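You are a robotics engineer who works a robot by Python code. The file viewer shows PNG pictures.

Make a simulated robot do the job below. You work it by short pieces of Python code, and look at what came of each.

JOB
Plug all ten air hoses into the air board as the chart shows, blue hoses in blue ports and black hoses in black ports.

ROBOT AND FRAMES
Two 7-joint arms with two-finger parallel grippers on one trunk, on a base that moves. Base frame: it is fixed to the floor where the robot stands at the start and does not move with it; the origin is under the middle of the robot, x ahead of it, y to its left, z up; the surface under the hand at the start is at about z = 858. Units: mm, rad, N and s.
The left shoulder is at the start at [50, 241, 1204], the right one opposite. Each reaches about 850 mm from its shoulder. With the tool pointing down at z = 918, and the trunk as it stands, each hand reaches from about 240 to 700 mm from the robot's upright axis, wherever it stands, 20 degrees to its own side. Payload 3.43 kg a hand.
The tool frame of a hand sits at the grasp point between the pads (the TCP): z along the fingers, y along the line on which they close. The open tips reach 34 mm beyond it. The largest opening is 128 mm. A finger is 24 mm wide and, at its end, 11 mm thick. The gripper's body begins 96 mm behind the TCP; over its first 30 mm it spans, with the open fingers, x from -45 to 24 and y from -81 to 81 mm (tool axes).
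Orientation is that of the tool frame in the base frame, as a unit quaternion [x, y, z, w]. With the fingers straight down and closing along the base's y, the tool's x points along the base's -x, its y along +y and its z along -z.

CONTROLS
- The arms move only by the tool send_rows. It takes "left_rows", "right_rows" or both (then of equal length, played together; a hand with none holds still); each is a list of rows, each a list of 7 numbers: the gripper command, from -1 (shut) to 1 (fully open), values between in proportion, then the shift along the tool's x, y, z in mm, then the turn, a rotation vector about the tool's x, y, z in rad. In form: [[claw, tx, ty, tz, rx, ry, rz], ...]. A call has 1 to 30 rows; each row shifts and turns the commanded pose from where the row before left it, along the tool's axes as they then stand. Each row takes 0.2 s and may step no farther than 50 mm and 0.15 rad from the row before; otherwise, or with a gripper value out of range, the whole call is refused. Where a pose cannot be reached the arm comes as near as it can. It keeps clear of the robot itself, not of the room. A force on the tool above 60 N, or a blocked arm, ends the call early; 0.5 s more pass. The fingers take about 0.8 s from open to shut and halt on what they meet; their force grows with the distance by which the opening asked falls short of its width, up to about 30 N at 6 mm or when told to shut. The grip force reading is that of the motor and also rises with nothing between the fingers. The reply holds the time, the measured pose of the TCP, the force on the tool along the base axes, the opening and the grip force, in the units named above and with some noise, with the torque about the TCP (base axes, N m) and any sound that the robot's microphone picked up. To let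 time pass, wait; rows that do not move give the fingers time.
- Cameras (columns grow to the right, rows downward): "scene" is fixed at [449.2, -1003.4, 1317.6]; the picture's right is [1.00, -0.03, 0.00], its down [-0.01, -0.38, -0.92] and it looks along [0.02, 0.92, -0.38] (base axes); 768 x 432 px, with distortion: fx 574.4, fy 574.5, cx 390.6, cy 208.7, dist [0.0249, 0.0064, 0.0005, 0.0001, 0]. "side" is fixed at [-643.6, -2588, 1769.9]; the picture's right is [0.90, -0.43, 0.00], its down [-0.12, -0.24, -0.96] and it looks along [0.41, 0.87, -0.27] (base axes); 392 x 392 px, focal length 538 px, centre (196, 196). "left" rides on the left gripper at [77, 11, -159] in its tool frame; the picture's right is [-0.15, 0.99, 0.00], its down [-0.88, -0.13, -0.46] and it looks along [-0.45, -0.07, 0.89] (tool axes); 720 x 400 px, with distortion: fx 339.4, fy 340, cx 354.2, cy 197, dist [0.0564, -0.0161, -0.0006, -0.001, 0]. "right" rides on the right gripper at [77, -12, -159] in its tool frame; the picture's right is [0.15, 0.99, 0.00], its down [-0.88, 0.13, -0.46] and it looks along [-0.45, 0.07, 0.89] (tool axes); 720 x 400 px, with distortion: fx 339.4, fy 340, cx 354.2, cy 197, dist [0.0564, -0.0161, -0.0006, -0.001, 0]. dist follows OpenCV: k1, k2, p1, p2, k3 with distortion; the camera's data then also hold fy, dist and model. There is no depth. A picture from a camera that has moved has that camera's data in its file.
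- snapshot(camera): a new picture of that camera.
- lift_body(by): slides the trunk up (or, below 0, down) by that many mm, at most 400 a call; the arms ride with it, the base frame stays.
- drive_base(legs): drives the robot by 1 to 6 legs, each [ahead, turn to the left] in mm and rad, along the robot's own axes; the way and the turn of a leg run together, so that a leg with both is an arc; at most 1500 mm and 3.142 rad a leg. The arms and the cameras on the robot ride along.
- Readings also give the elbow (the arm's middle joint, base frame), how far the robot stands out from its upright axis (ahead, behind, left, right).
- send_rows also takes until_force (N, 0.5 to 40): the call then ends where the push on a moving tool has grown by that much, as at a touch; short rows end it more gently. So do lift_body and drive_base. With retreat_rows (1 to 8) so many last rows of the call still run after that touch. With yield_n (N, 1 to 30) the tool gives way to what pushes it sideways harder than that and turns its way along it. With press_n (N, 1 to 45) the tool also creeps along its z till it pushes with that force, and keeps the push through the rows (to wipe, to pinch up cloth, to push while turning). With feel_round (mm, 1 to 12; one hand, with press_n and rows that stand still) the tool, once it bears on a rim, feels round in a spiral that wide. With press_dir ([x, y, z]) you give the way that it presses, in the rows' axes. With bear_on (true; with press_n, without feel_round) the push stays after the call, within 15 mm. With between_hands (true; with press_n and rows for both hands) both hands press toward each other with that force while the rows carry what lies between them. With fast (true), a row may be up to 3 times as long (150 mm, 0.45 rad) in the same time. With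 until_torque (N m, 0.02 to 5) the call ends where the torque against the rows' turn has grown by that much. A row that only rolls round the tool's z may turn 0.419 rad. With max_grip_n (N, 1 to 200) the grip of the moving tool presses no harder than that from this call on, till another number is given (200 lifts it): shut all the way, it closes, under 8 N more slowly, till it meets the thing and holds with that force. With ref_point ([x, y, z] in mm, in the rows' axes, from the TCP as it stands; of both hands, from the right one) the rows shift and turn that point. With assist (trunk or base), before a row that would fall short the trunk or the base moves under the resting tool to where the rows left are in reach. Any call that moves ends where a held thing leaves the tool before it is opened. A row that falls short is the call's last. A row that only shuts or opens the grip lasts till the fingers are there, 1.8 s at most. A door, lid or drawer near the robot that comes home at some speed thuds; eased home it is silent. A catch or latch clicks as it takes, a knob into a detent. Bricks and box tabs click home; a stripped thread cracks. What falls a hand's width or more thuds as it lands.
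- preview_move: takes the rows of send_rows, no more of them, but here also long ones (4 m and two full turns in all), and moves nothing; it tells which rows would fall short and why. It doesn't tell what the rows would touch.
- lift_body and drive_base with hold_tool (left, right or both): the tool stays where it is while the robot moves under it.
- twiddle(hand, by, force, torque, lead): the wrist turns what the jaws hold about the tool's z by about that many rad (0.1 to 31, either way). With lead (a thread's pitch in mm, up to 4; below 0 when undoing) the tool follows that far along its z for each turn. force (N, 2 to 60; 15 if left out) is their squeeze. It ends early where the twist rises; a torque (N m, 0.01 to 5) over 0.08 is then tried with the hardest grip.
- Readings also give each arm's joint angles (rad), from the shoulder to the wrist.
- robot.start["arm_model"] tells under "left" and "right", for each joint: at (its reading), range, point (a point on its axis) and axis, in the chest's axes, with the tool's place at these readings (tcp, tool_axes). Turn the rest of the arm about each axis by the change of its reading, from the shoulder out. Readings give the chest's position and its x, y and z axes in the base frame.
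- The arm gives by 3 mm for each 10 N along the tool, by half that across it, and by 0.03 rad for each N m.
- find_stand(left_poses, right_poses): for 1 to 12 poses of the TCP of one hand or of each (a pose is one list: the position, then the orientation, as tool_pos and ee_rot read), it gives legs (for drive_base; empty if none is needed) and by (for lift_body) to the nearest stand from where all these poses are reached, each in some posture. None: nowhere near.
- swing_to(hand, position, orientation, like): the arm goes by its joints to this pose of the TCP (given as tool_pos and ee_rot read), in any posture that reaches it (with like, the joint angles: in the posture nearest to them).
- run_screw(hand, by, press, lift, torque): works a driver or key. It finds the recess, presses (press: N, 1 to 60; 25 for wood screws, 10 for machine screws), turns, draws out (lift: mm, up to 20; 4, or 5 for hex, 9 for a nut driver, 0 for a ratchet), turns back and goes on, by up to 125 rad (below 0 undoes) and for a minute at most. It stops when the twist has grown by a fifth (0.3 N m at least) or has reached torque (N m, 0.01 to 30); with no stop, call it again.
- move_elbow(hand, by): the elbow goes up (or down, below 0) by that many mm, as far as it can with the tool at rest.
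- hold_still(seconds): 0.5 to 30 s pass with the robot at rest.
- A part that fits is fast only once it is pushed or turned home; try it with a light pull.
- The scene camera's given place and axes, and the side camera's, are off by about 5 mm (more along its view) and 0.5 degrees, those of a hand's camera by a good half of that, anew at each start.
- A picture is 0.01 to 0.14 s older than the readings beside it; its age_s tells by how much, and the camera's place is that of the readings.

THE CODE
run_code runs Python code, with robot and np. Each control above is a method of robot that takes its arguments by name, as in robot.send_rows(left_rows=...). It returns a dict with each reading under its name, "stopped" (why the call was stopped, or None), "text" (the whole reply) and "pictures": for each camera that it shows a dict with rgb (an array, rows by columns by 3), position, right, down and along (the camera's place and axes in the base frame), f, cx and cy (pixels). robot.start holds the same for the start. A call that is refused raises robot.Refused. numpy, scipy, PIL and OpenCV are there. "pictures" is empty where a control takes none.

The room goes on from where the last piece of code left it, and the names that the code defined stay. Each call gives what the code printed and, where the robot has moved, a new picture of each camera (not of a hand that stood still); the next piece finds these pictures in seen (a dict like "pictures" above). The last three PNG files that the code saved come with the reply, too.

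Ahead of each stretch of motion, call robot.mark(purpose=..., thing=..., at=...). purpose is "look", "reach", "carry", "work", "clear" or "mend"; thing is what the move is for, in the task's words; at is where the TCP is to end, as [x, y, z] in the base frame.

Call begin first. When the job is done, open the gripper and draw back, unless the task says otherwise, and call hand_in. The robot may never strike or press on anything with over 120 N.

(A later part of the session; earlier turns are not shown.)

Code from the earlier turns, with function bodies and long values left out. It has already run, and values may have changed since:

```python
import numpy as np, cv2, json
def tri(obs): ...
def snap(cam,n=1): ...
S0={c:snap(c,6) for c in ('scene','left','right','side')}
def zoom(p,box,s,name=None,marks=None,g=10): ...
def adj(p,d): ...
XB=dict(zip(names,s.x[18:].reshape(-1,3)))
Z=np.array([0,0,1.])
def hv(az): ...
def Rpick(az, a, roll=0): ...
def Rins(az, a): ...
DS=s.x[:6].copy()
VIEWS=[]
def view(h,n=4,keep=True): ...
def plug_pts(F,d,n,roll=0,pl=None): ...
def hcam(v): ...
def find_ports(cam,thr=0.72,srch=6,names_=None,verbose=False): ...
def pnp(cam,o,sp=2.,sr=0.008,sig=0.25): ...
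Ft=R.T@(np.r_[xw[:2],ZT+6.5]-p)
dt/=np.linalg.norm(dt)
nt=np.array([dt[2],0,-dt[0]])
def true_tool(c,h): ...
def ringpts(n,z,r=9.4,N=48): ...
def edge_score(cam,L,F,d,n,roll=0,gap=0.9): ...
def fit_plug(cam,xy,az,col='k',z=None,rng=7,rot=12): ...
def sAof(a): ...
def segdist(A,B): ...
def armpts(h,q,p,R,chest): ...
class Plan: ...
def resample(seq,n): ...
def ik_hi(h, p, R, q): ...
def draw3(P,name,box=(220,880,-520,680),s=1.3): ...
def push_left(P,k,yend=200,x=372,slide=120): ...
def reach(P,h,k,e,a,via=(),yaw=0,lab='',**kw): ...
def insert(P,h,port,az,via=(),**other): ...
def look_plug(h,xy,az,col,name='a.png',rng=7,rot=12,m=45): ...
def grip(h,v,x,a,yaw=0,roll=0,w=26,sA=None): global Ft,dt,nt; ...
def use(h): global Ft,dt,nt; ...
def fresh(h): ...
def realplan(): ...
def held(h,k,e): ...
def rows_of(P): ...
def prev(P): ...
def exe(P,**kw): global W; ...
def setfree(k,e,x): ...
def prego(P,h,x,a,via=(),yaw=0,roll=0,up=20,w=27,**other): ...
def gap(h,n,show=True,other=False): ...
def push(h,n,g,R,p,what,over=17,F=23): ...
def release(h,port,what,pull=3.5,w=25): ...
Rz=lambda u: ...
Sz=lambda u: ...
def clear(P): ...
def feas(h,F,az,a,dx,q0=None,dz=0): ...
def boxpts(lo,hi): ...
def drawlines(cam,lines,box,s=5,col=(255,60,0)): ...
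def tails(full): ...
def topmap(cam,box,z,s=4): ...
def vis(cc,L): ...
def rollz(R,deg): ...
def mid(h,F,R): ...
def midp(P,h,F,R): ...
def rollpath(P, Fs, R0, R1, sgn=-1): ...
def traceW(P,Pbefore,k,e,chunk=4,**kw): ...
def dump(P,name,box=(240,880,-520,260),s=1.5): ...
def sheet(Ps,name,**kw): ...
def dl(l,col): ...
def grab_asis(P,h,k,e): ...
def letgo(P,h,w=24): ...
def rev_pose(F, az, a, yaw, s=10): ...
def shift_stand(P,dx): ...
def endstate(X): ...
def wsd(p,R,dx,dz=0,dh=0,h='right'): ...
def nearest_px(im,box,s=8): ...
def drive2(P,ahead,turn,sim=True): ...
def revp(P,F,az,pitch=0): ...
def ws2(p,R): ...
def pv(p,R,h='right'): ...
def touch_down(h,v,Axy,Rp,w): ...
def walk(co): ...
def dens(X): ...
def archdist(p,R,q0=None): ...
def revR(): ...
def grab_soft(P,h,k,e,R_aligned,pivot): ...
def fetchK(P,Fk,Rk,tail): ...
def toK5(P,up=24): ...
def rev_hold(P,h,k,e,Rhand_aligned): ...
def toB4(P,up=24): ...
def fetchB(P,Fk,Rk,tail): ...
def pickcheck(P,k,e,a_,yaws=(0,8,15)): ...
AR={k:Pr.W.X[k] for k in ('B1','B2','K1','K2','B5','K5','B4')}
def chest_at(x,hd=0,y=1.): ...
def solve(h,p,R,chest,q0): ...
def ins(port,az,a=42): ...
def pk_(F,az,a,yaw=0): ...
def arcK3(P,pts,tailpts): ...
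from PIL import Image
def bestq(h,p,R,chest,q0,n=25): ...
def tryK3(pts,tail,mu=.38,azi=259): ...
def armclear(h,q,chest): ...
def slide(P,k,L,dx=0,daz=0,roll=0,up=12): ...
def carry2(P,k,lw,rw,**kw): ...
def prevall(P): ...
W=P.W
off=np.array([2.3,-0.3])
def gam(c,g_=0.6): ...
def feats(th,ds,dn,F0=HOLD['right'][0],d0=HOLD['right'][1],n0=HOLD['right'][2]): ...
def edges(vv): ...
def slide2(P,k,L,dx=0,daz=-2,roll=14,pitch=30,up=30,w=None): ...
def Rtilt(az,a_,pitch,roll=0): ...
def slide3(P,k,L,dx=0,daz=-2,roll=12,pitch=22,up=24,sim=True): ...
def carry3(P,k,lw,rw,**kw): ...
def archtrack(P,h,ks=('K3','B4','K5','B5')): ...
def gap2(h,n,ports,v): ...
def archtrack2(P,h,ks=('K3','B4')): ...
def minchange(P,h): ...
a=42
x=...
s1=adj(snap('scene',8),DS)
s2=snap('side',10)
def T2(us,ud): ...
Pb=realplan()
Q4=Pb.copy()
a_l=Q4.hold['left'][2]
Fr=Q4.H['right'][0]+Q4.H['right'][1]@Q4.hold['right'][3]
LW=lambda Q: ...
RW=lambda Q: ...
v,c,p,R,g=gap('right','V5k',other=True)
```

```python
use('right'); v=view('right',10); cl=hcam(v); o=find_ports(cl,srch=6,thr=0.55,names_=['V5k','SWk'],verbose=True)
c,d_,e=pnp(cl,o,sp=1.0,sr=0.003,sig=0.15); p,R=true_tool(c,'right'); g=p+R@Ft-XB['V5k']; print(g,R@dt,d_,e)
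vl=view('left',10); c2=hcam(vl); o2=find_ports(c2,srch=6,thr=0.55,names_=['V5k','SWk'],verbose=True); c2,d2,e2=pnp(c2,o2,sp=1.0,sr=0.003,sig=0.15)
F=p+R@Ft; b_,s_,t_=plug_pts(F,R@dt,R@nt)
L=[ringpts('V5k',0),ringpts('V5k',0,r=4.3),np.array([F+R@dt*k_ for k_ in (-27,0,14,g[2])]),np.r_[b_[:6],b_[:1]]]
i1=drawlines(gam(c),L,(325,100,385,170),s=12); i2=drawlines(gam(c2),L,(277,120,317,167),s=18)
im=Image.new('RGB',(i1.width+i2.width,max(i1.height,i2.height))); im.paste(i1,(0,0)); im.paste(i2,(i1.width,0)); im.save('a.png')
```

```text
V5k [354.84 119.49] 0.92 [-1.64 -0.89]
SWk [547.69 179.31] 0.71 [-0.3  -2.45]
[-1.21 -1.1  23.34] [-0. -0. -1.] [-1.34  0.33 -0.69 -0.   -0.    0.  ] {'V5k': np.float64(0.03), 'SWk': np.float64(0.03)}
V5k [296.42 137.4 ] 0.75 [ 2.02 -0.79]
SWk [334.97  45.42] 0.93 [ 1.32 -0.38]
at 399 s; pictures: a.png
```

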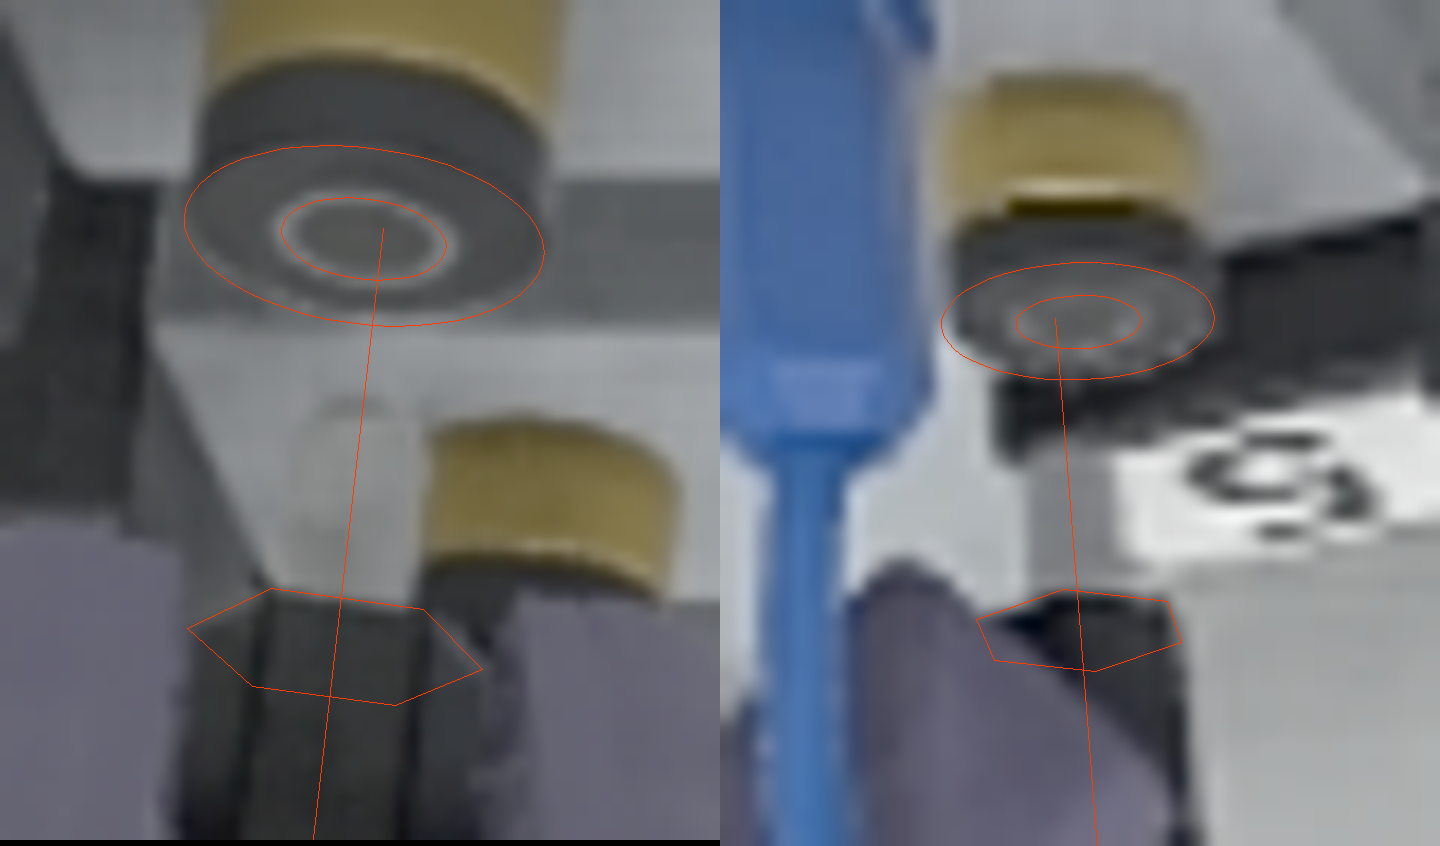

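```python
g=np.array([-1.0,-1.1,23.5])
ok=push('right','V5k',g,R,p,'black hose into VALVE 5 black port')
print(ok)
v,c,p,R,g=gap('right','V5k',other=True)
if ok: release('right','V5k','black hose in VALVE 5 black port',pull=4,w=24)
```

```text
>> ['heard: snap', 'stops so far: 1']
right t 402.1 pos [ 685.4 -229.1  931.9] F [-4.3, -3.1, 21.4] T [0.41, 0.01, 0.11] open 14.6 grip 29.8 q [1.332, 0.583, -1.48, 0.641, 2.363, -1.197, -1.497] stopped None
True
face-port [ 0.4  -0.2  -2.03] axis [ 0.01  0.02 -1.  ] ports [] None
  >> ['stops so far: 1']
right t 402.9 pos [ 686.8 -228.6  932.4] F [0.8, 0.1, -1.6] T [-0.05, -0.03, -0.07] open 14.6 grip 29.6 q [1.347, 0.599, -1.489, 0.689, 2.33, -1.182, -1.447] stopped None
   pull -1.6 rose 3.7
  >> ['stops so far: 1']
right t 403.8 pos [ 684.8 -227.1  935.2] F [-0.1, -0.6, -0.1] T [0.05, 0.0, -0.03] open 23.9 grip 0.1 q [1.353, 0.599, -1.491, 0.693, 2.327, -1.182, -1.44] stopped None
at 404 s; pictures: scene, right, side, a.png
```

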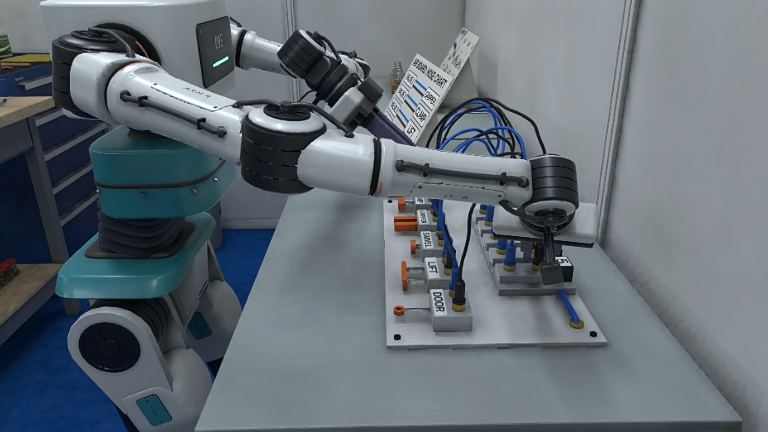

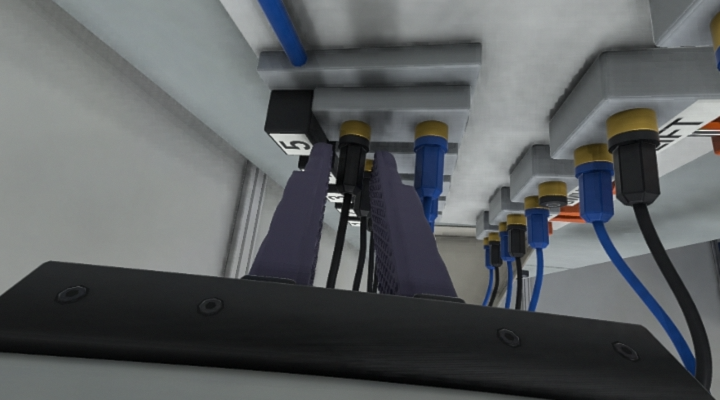

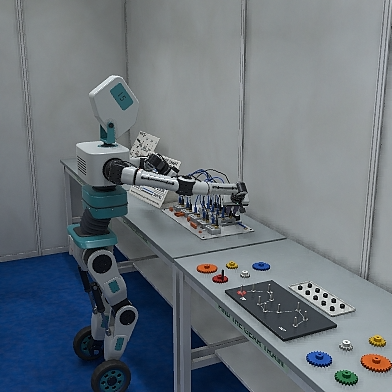

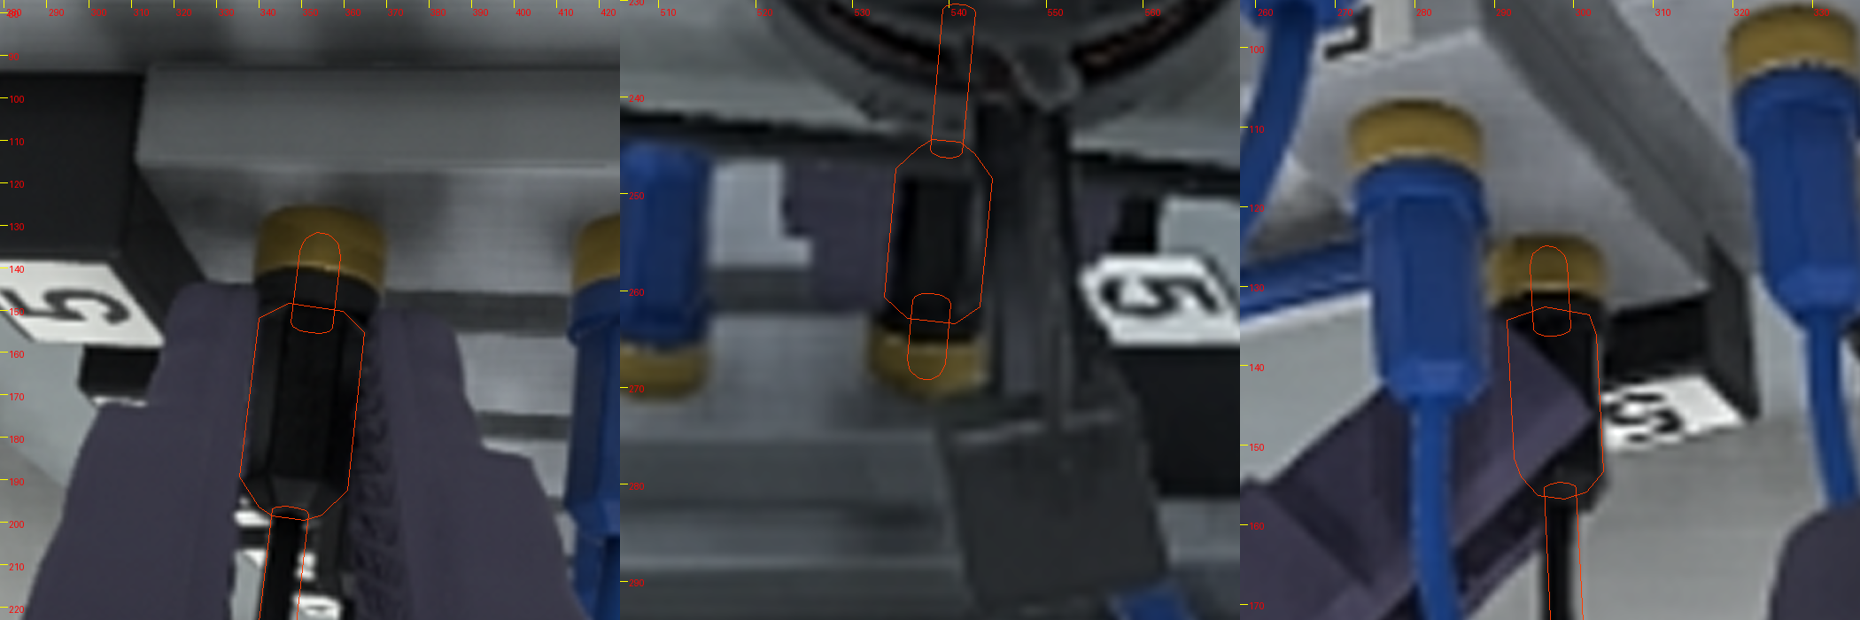

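```python
def seatlines(n_):
    b_,s_,t_=plug_pts(XB[n_],-Z,hv(260)); tt=np.arange(25)*2*np.pi/24
    ring=lambda z,r_:XB[n_]+np.c_[r_*np.cos(tt),r_*np.sin(tt),np.full(25,z)]
    return [ring(-7,9.4),ring(23.5-.6,7),ring(27.5-.6,4)]
v=view('right',10); vl=view('left',10)
i1=drawlines(gam(adj(hcam(v),np.r_[d_[:3]*0,0,0,0])),seatlines('V5k')+seatlines('V5b'),(325,110,455,215),s=7)
i2=drawlines(gam(c2 if False else hcam(vl)),seatlines('V5k')+seatlines('V5b')+seatlines('V4k'),(265,95,355,170),s=10)
i1.save('a.png'); i2.save('b.png')
```

```text
at 404 s; pictures: a.png, b.png
```

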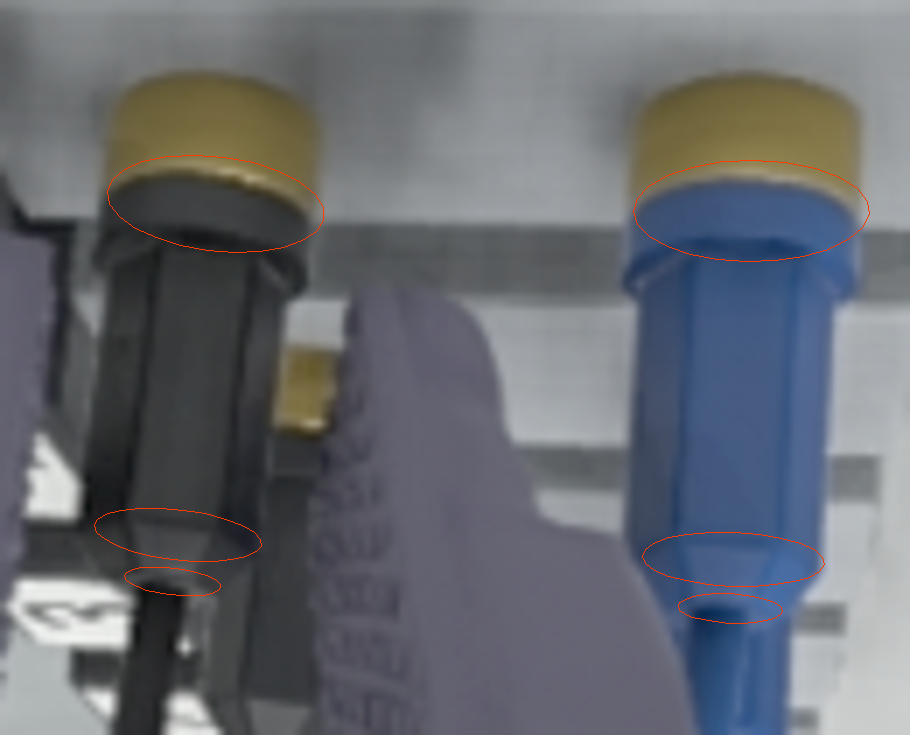

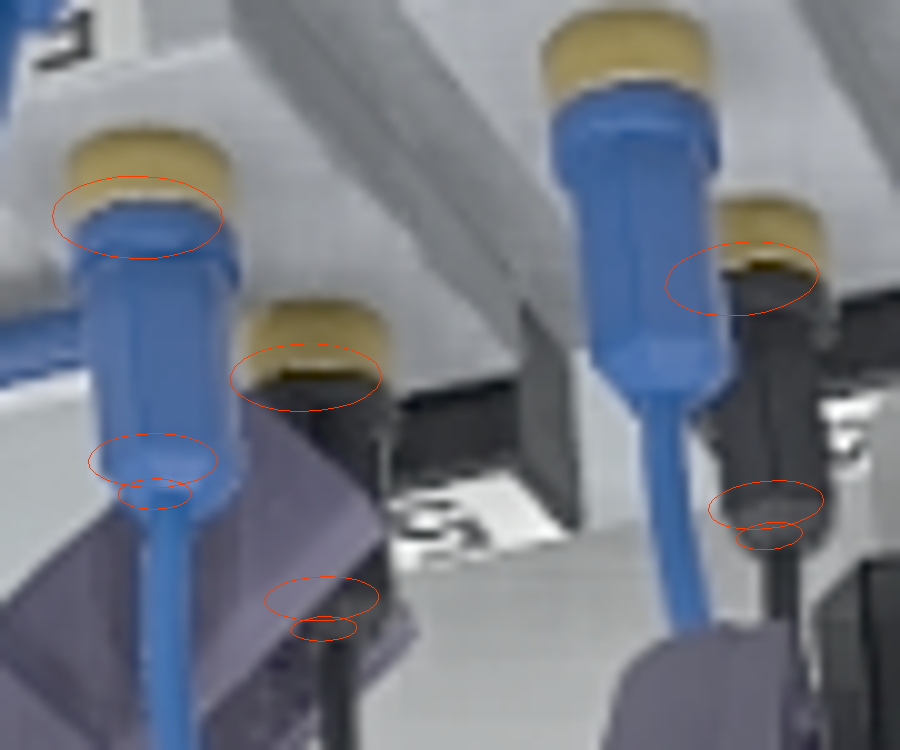

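```python
P=realplan(); P.kw=dict(mu=.38)
P.go('to SWk',blend=40,left=[P.up('left',(543,-103,968),171),P.up('left',XB['SWk']+Z*24,171)],right=[P.back('right',62,4),(np.array([636,-368,1002.]),Rpick(254,-25),27),(np.array([535,-412,1005.]),Rpick(258,-8),27),(np.array([400,-410,1010.]),Rpick(262,0),27)])
archtrack2(P,'right',('K3','B3'))
robot.mark(purpose='carry',thing='black hose to SWIVEL black port',at=P.H['left'][0].tolist())
r=exe(P)
v,c,p,R,g=gap('left','SWk')
```

```text
[to SWk] 13 rows left: err 0.000 marg 0.22 q [ 1.48  0.   -1.75  1.74  0.61 -1.48  1.71] right: err 0.000 marg 0.37 q [ 2.06  1.44 -1.95  2.    1.67 -1.64 -0.88] arms 188 {}
   K4: moved 90 hand 0 tens 0 twist 22
   B5: moved 48 hand 0 tens 0 twist -135
    [ 685. -233.  941.] {'K3': (53, 15), 'B3': (11, 58)}
    [ 681. -248.  956.] {'K3': (54, 14), 'B3': (11, 76)}
    [ 672. -274.  978.] {'K3': (51, 23), 'B3': (26, 106)}
    [ 659. -309.  989.] {'K3': (50, 50), 'B3': (65, 133)}
    [ 646. -342.  996.] {'K3': (51, 73), 'B3': (102, 156)}
    [ 624. -371. 1002.] {'K3': (49, 90), 'B3': (140, 176)}
    [ 586. -390. 1003.] {'K3': (46, 98), 'B3': (170, 191)}
    [ 548. -405. 1005.] {'K3': (69, 106), 'B3': (201, 205)}
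    [ 507. -411. 1006.] {'K3': (86, 110), 'B3': (227, 223)}
    [ 465. -411. 1008.] {'K3': (104, 124), 'B3': (252, 244)}
    [ 430. -410. 1009.] {'K3': (128, 140), 'B3': (277, 264)}
    [ 408. -410. 1010.] {'K3': (146, 151), 'B3': (292, 276)}
    [ 400. -410. 1010.] {'K3': (152, 156), 'B3': (298, 281)}
preview: every row is in reach
  >> ['stops so far: 1']
right t 406.8 pos [ 399.9 -410.5 1009.1] F [0.1, -0.1, 0.7] T [0.01, 0.0, 0.0] open 26.5 grip 0.1 q [1.89, 1.45, -1.777, 2.002, 1.655, -1.655, -0.885] stopped None
   off target [-0.1 -0.5 -0.9] [ 0.16 -0.01  0.21]
left t 406.8 pos [ 525.8 -104.7  961.4] F [0.4, -1.1, 0.3] T [-0.01, 0.02, 0.02] open 14.5 grip 29.7 q [1.171, 0.016, -1.485, 1.742, 0.344, -1.63, 1.436] stopped None
   off target [-0.93 -1.58 -0.56] [ 0.   -0.13 -0.04]
chest [29.2, -3.8, 1203.7]
face-port [-0.96 -0.21 23.48] axis [ 0.  0. -1.] ports ['SWk'] None
at 407 s; pictures: scene, right, left, side, a.png
```

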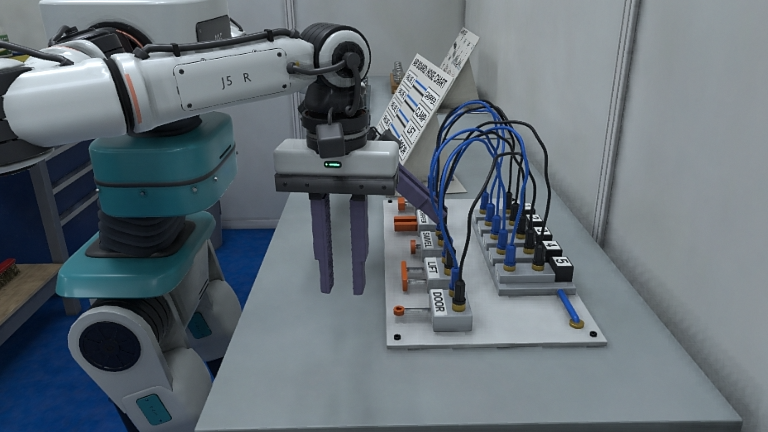

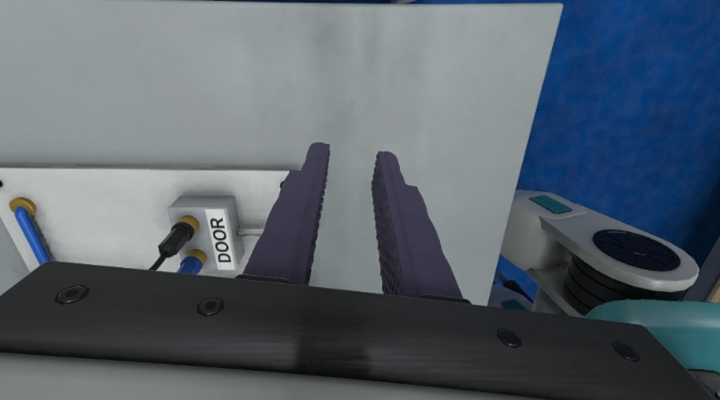

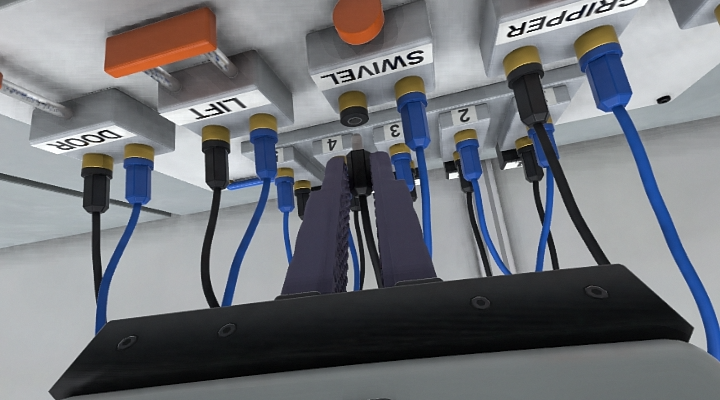

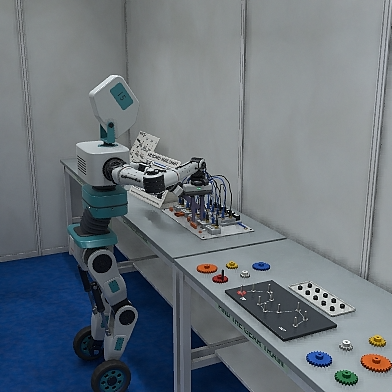

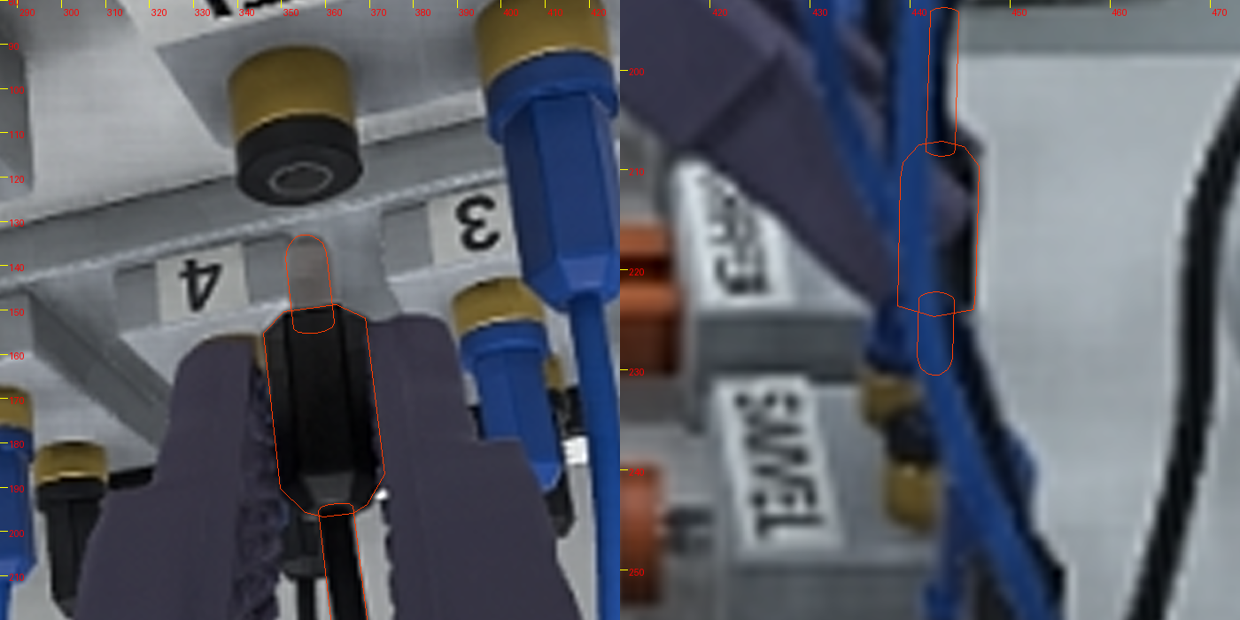

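```python
use('left'); v=view('left',10); cl=hcam(v); o=find_ports(cl,srch=6,thr=0.7,names_=['SWk'],verbose=True)
c,d_,e=pnp(cl,o,sp=1.0,sr=0.003,sig=0.15); p,R=true_tool(c,'left'); g=p+R@Ft-XB['SWk']; print(g,R@dt,d_,e)
assert np.abs(g[:2]).max()<3 and abs(g[2]-24)<2
ok=push('left','SWk',g,R,p,'black hose into SWIVEL black port')
print(ok)
v,c,p,R,g=gap('left','SWk')
if ok: release('left','SWk','black hose in SWIVEL black port',pull=4,w=23)
```

```text
SWk [354.29 120.41] 0.85 [-0.4   0.18]
[-0.89 -0.31 23.65] [ 0. -0. -1.] [-0.05  0.14  0.03 -0.   -0.   -0.  ] {'SWk': np.float64(0.0)}
  >> ['heard: snap', 'stops so far: 1', "stopped in row 12 (left hand): the force on the tool changed by as much as was asked; the commanded pose now lies on the row's line, as far along as the tool got"]
left t 409.8 pos [ 524.5 -102.   937.2] F [-2.9, 2.9, 2.0] T [0.02, 0.05, 0.02] open 14.5 grip 29.0 q [1.138, 0.021, -1.543, 1.726, 0.271, -1.595, 1.485] stopped stopped in row 12 (left hand): the force on the tool changed by as much as was asked; the commanded pose now lies on the row's line, as far along as the tool got
True
face-port [ 0.46  0.79 -1.01] axis [ 0.04 -0.01 -1.  ] ports [] None
  >> ['stops so far: 1']
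left t 410.3 pos [ 525.  -102.2  937.5] F [-2.6, 0.8, -7.3] T [0.08, 0.28, -0.01] open 14.5 grip 29.8 q [1.141, 0.017, -1.534, 1.723, 0.284, -1.6, 1.475] stopped None
   pull -7.3 rose 0.4
  >> ['stops so far: 1']
left t 411.9 pos [ 526.4 -103.7  937.7] F [0.1, 0.7, -0.7] T [-0.01, 0.03, 0.01] open 22.4 grip 0.1 q [1.14, 0.016, -1.529, 1.719, 0.291, -1.599, 1.47] stopped None
at 412 s; pictures: scene, left, side, a.png
```

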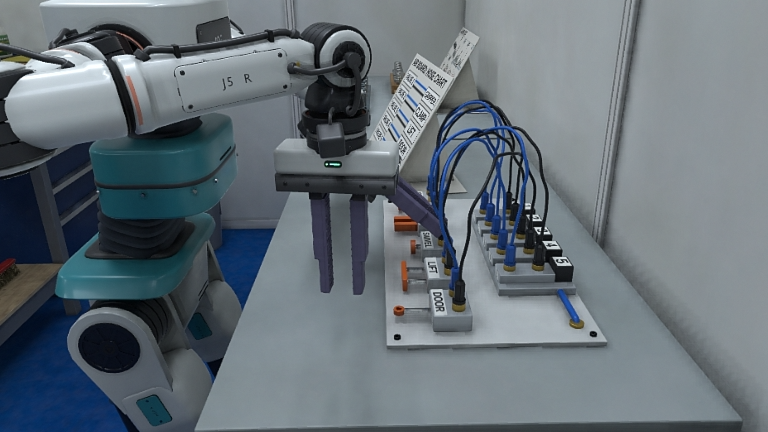

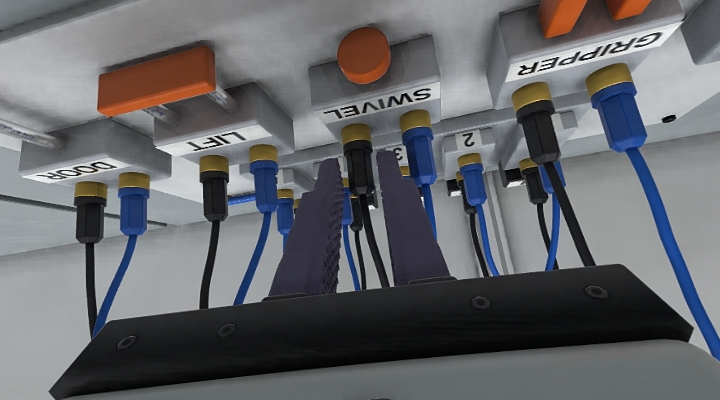

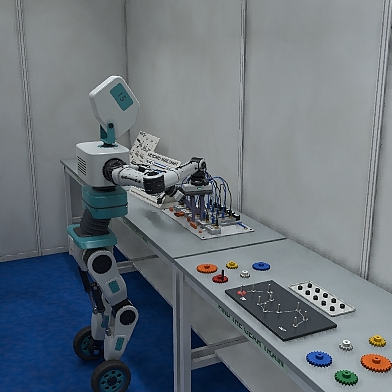

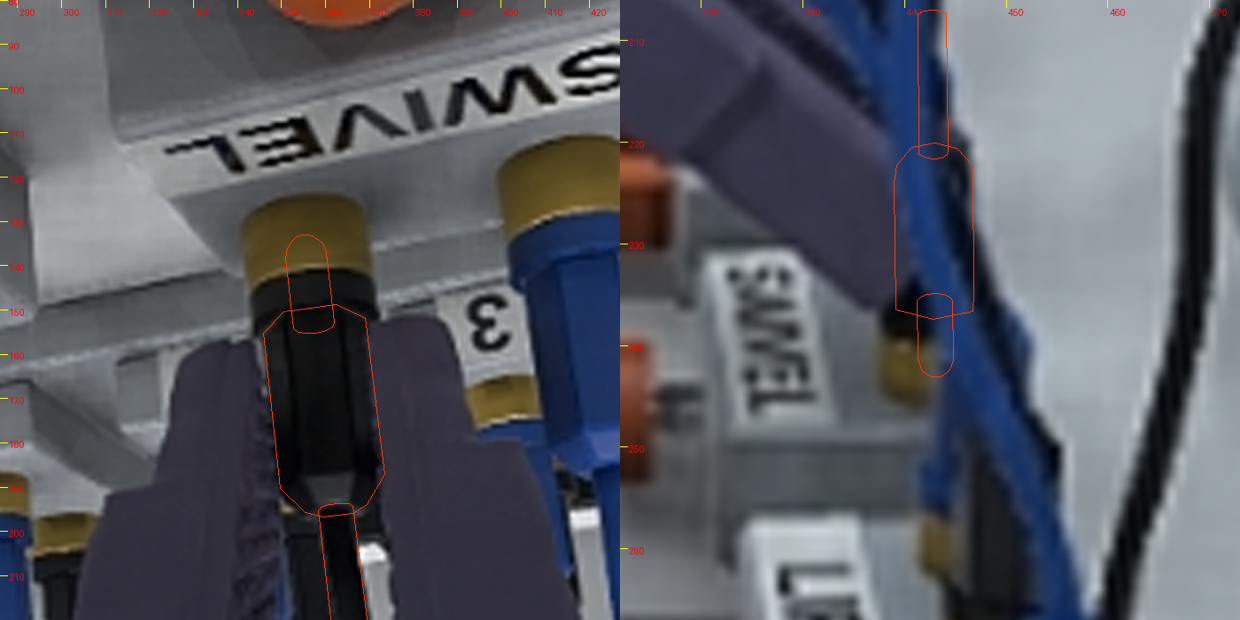

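```python
P=realplan(); P.kw=dict(mu=.38)
b=P.back('left',55,15); b=(b[0],b[1],24)
pr,Rr,_=P.H['right']
P.go('clear',blend=40,left=[b,(np.array([405,-45,1025.]),Rins(170,56),128)],right=[(pr,Rr,128)],sim=False)
print([round(float(w_)) for _,_,w_ in P.seqs[-1]['left']],[p_.round().tolist() for p_,_,_ in P.seqs[-1]['left']],len(P.seqs[-1]['right']))
# keep the left fingers narrow until they are out of the row of plugs
sq=P.seqs[-1]['left']; P.seqs[-1]['left']=[(p_,R_,24 if p_[0]>478 else w_) for p_,R_,w_ in sq]
robot.mark(purpose='clear',thing='air board with all ten hoses',at=[405,-45,1025])
r=exe(P)
vl=view('left',10); Image.fromarray(vl['rgb'].astype(np.uint8)[::-1,::-1]).resize((1440,800),Image.BICUBIC).save('a.png')
s1=adj(snap('scene',10),DS); zoom(s1,(360,40,630,360),4).save('b.png')
```

```text
[clear] 7 rows left: err 0.000 marg 0.18 q [ 1.64  0.13 -1.55  2.15  1.07 -1.72  1.81] right: err 0.000 marg 0.35 q [ 2.06  1.44 -1.95  2.    1.67 -1.64 -0.88] arms 190 {}
[23, 23, 24, 64, 99, 120, 128] [[521.0, -103.0, 945.0], [508.0, -101.0, 961.0], [485.0, -95.0, 985.0], [454.0, -77.0, 1003.0], [427.0, -60.0, 1015.0], [411.0, -49.0, 1022.0], [405.0, -45.0, 1025.0]] 7
preview: every row is in reach
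  >> ['stops so far: 1']
right t 413.9 pos [ 399.5 -410.2 1009.6] F [-0.1, -0.1, -0.1] T [0.01, 0.0, 0.02] open 128.0 grip 0.0 q [1.894, 1.449, -1.772, 1.998, 1.662, -1.663, -0.885] stopped None
   off target [-0.06 -1.3   0.93] [0.06 0.14 0.05]
left t 413.9 pos [ 404.6  -43.7 1025.3] F [1.0, -0.6, -0.7] T [0.02, -0.01, 0.02] open 128.1 grip 0.1 q [1.332, 0.086, -1.346, 2.166, 0.838, -1.984, 1.634] stopped None
   off target [-0.4  1.3  0.3] [-0.16 -1.04  0.02]
chest [28.5, -3.9, 1200.2]
at 414 s; pictures: scene, right, left, side, a.png, b.png
```

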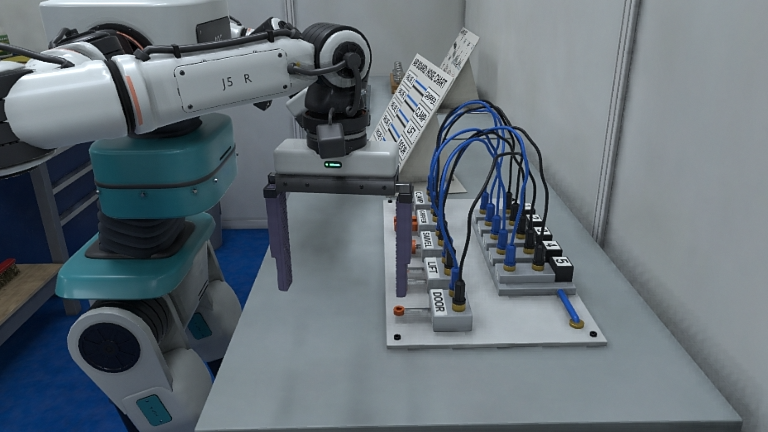

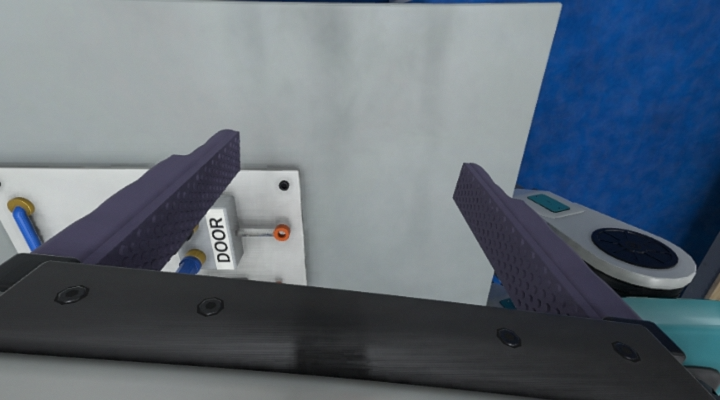

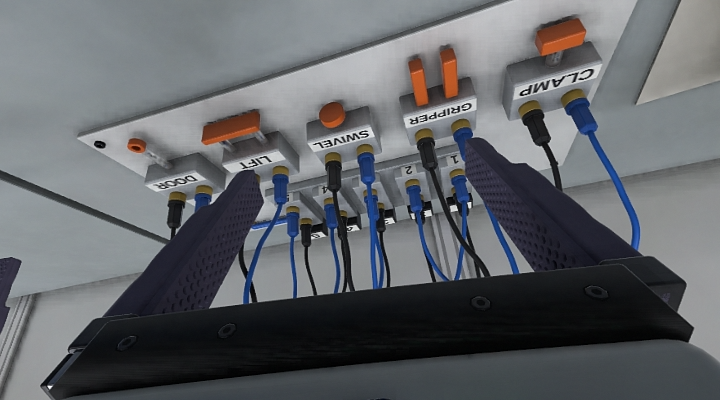

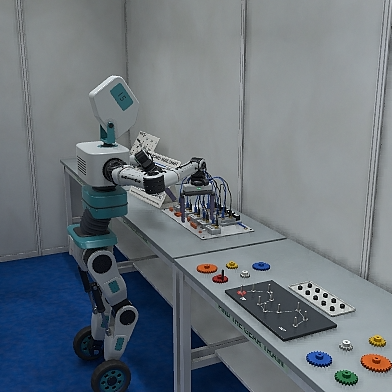

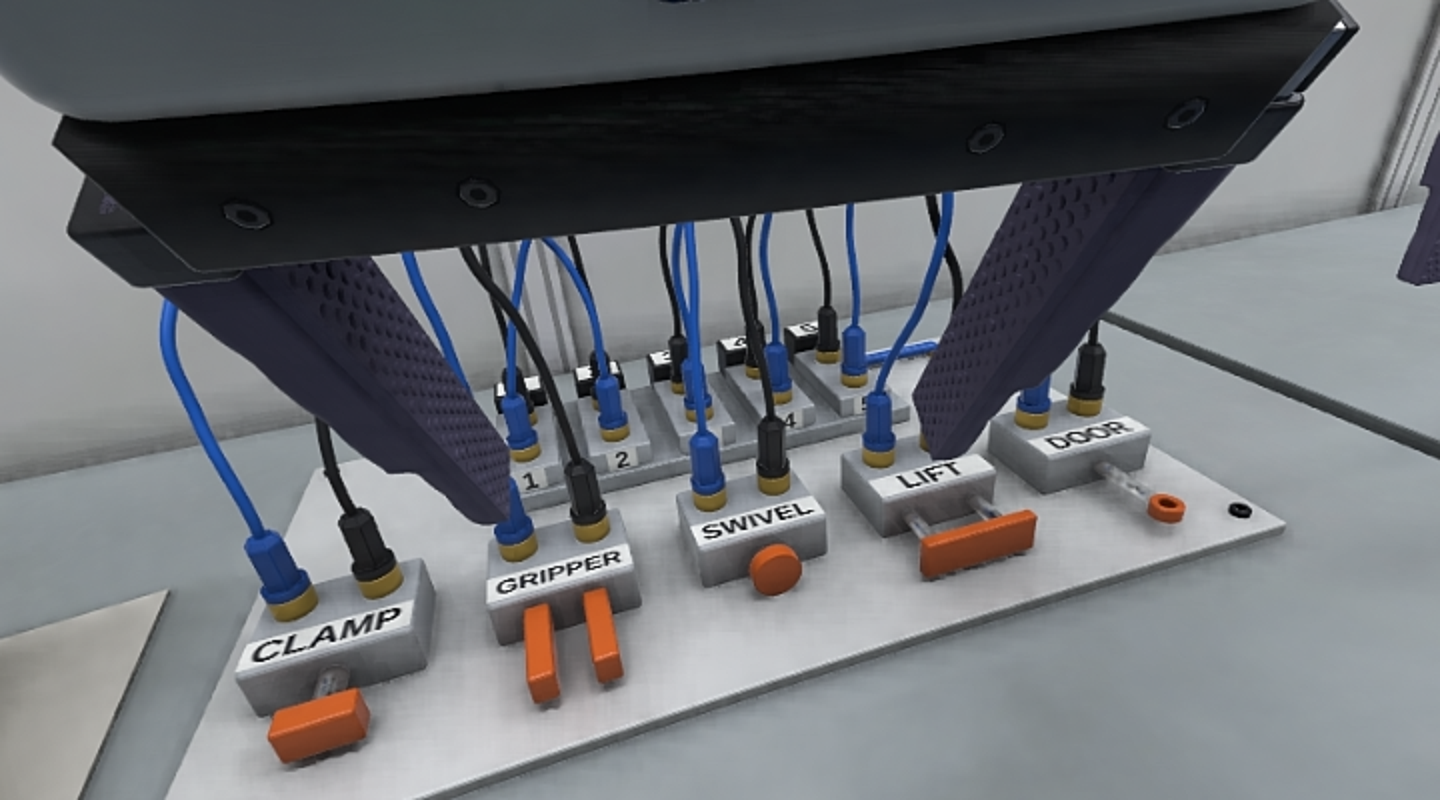

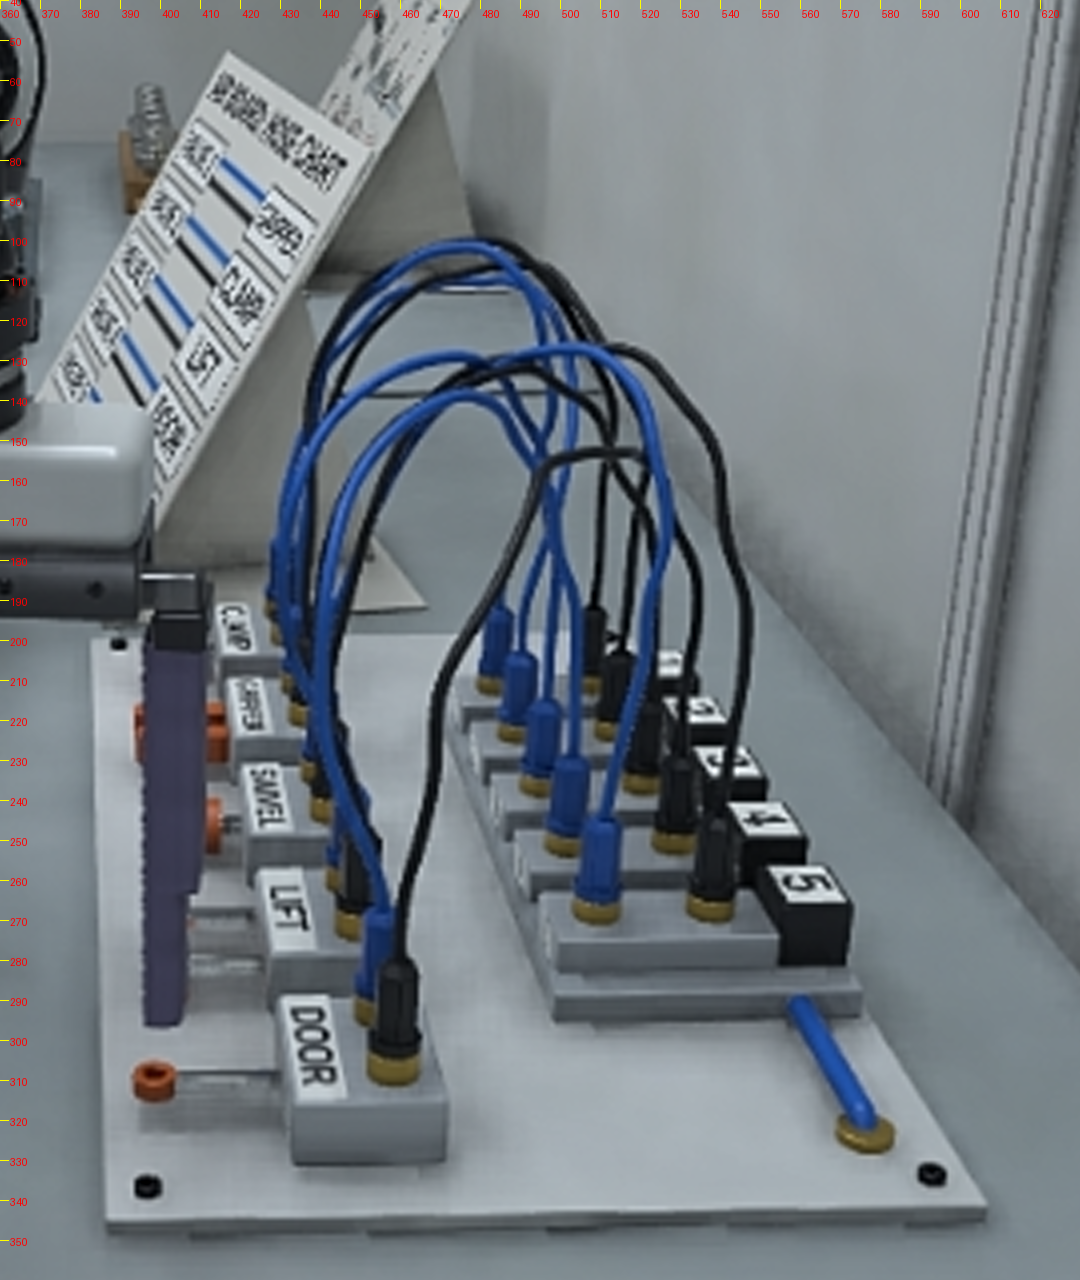

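```python
s0=S0['scene']
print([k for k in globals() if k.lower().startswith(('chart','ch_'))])
# the chart, straightened from the scene picture at the start and now
import cv2
quad=np.float32([[415.5,52.5],[452.5,76],[385,194],[366.5,149]])
best=adj(snap('scene',12),DS)
H_=cv2.getPerspectiveTransform(quad,np.float32([[0,0],[840,0],[840,600],[0,600]]))
cand=[v_ for v_ in VIEWS if v_['h']=='scene']; print(len(cand))
A0=cv2.warpPerspective(np.asarray(s0['rgb'],np.uint8),H_,(840,600),flags=cv2.INTER_CUBIC); A1=cv2.warpPerspective(np.asarray(best['rgb'],np.uint8),H_,(840,600),flags=cv2.INTER_CUBIC)
Image.fromarray(np.hstack([A0,A1])).save('a.png')
ports=[n for n in XB if n[0] not in 'cs']
L=[]
for n_ in ports: L+=seatlines(n_)[2:]
drawlines(gam(best,.7),L,(415,165,560,320),s=7).save('b.png')
d_=np.abs(np.asarray(best['rgb'],float)-np.asarray(s0['rgb'],float)).mean(2)
Image.fromarray(np.vstack([np.asarray(s0['rgb'],np.uint8),np.repeat(np.clip(d_*3,0,255)[...,None],3,2).astype(np.uint8)])).save('c.png')
print({k:[e if not isinstance(e,tuple) else e[0] for e in v_] for k,v_ in W.end.items()})
```

```text
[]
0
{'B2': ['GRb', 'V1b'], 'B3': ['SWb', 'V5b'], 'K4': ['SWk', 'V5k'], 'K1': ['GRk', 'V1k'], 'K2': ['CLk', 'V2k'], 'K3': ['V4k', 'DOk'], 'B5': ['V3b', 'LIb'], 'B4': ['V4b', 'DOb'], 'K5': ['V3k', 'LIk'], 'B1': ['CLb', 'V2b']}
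at 414 s; pictures: a.png, b.png, c.png
```

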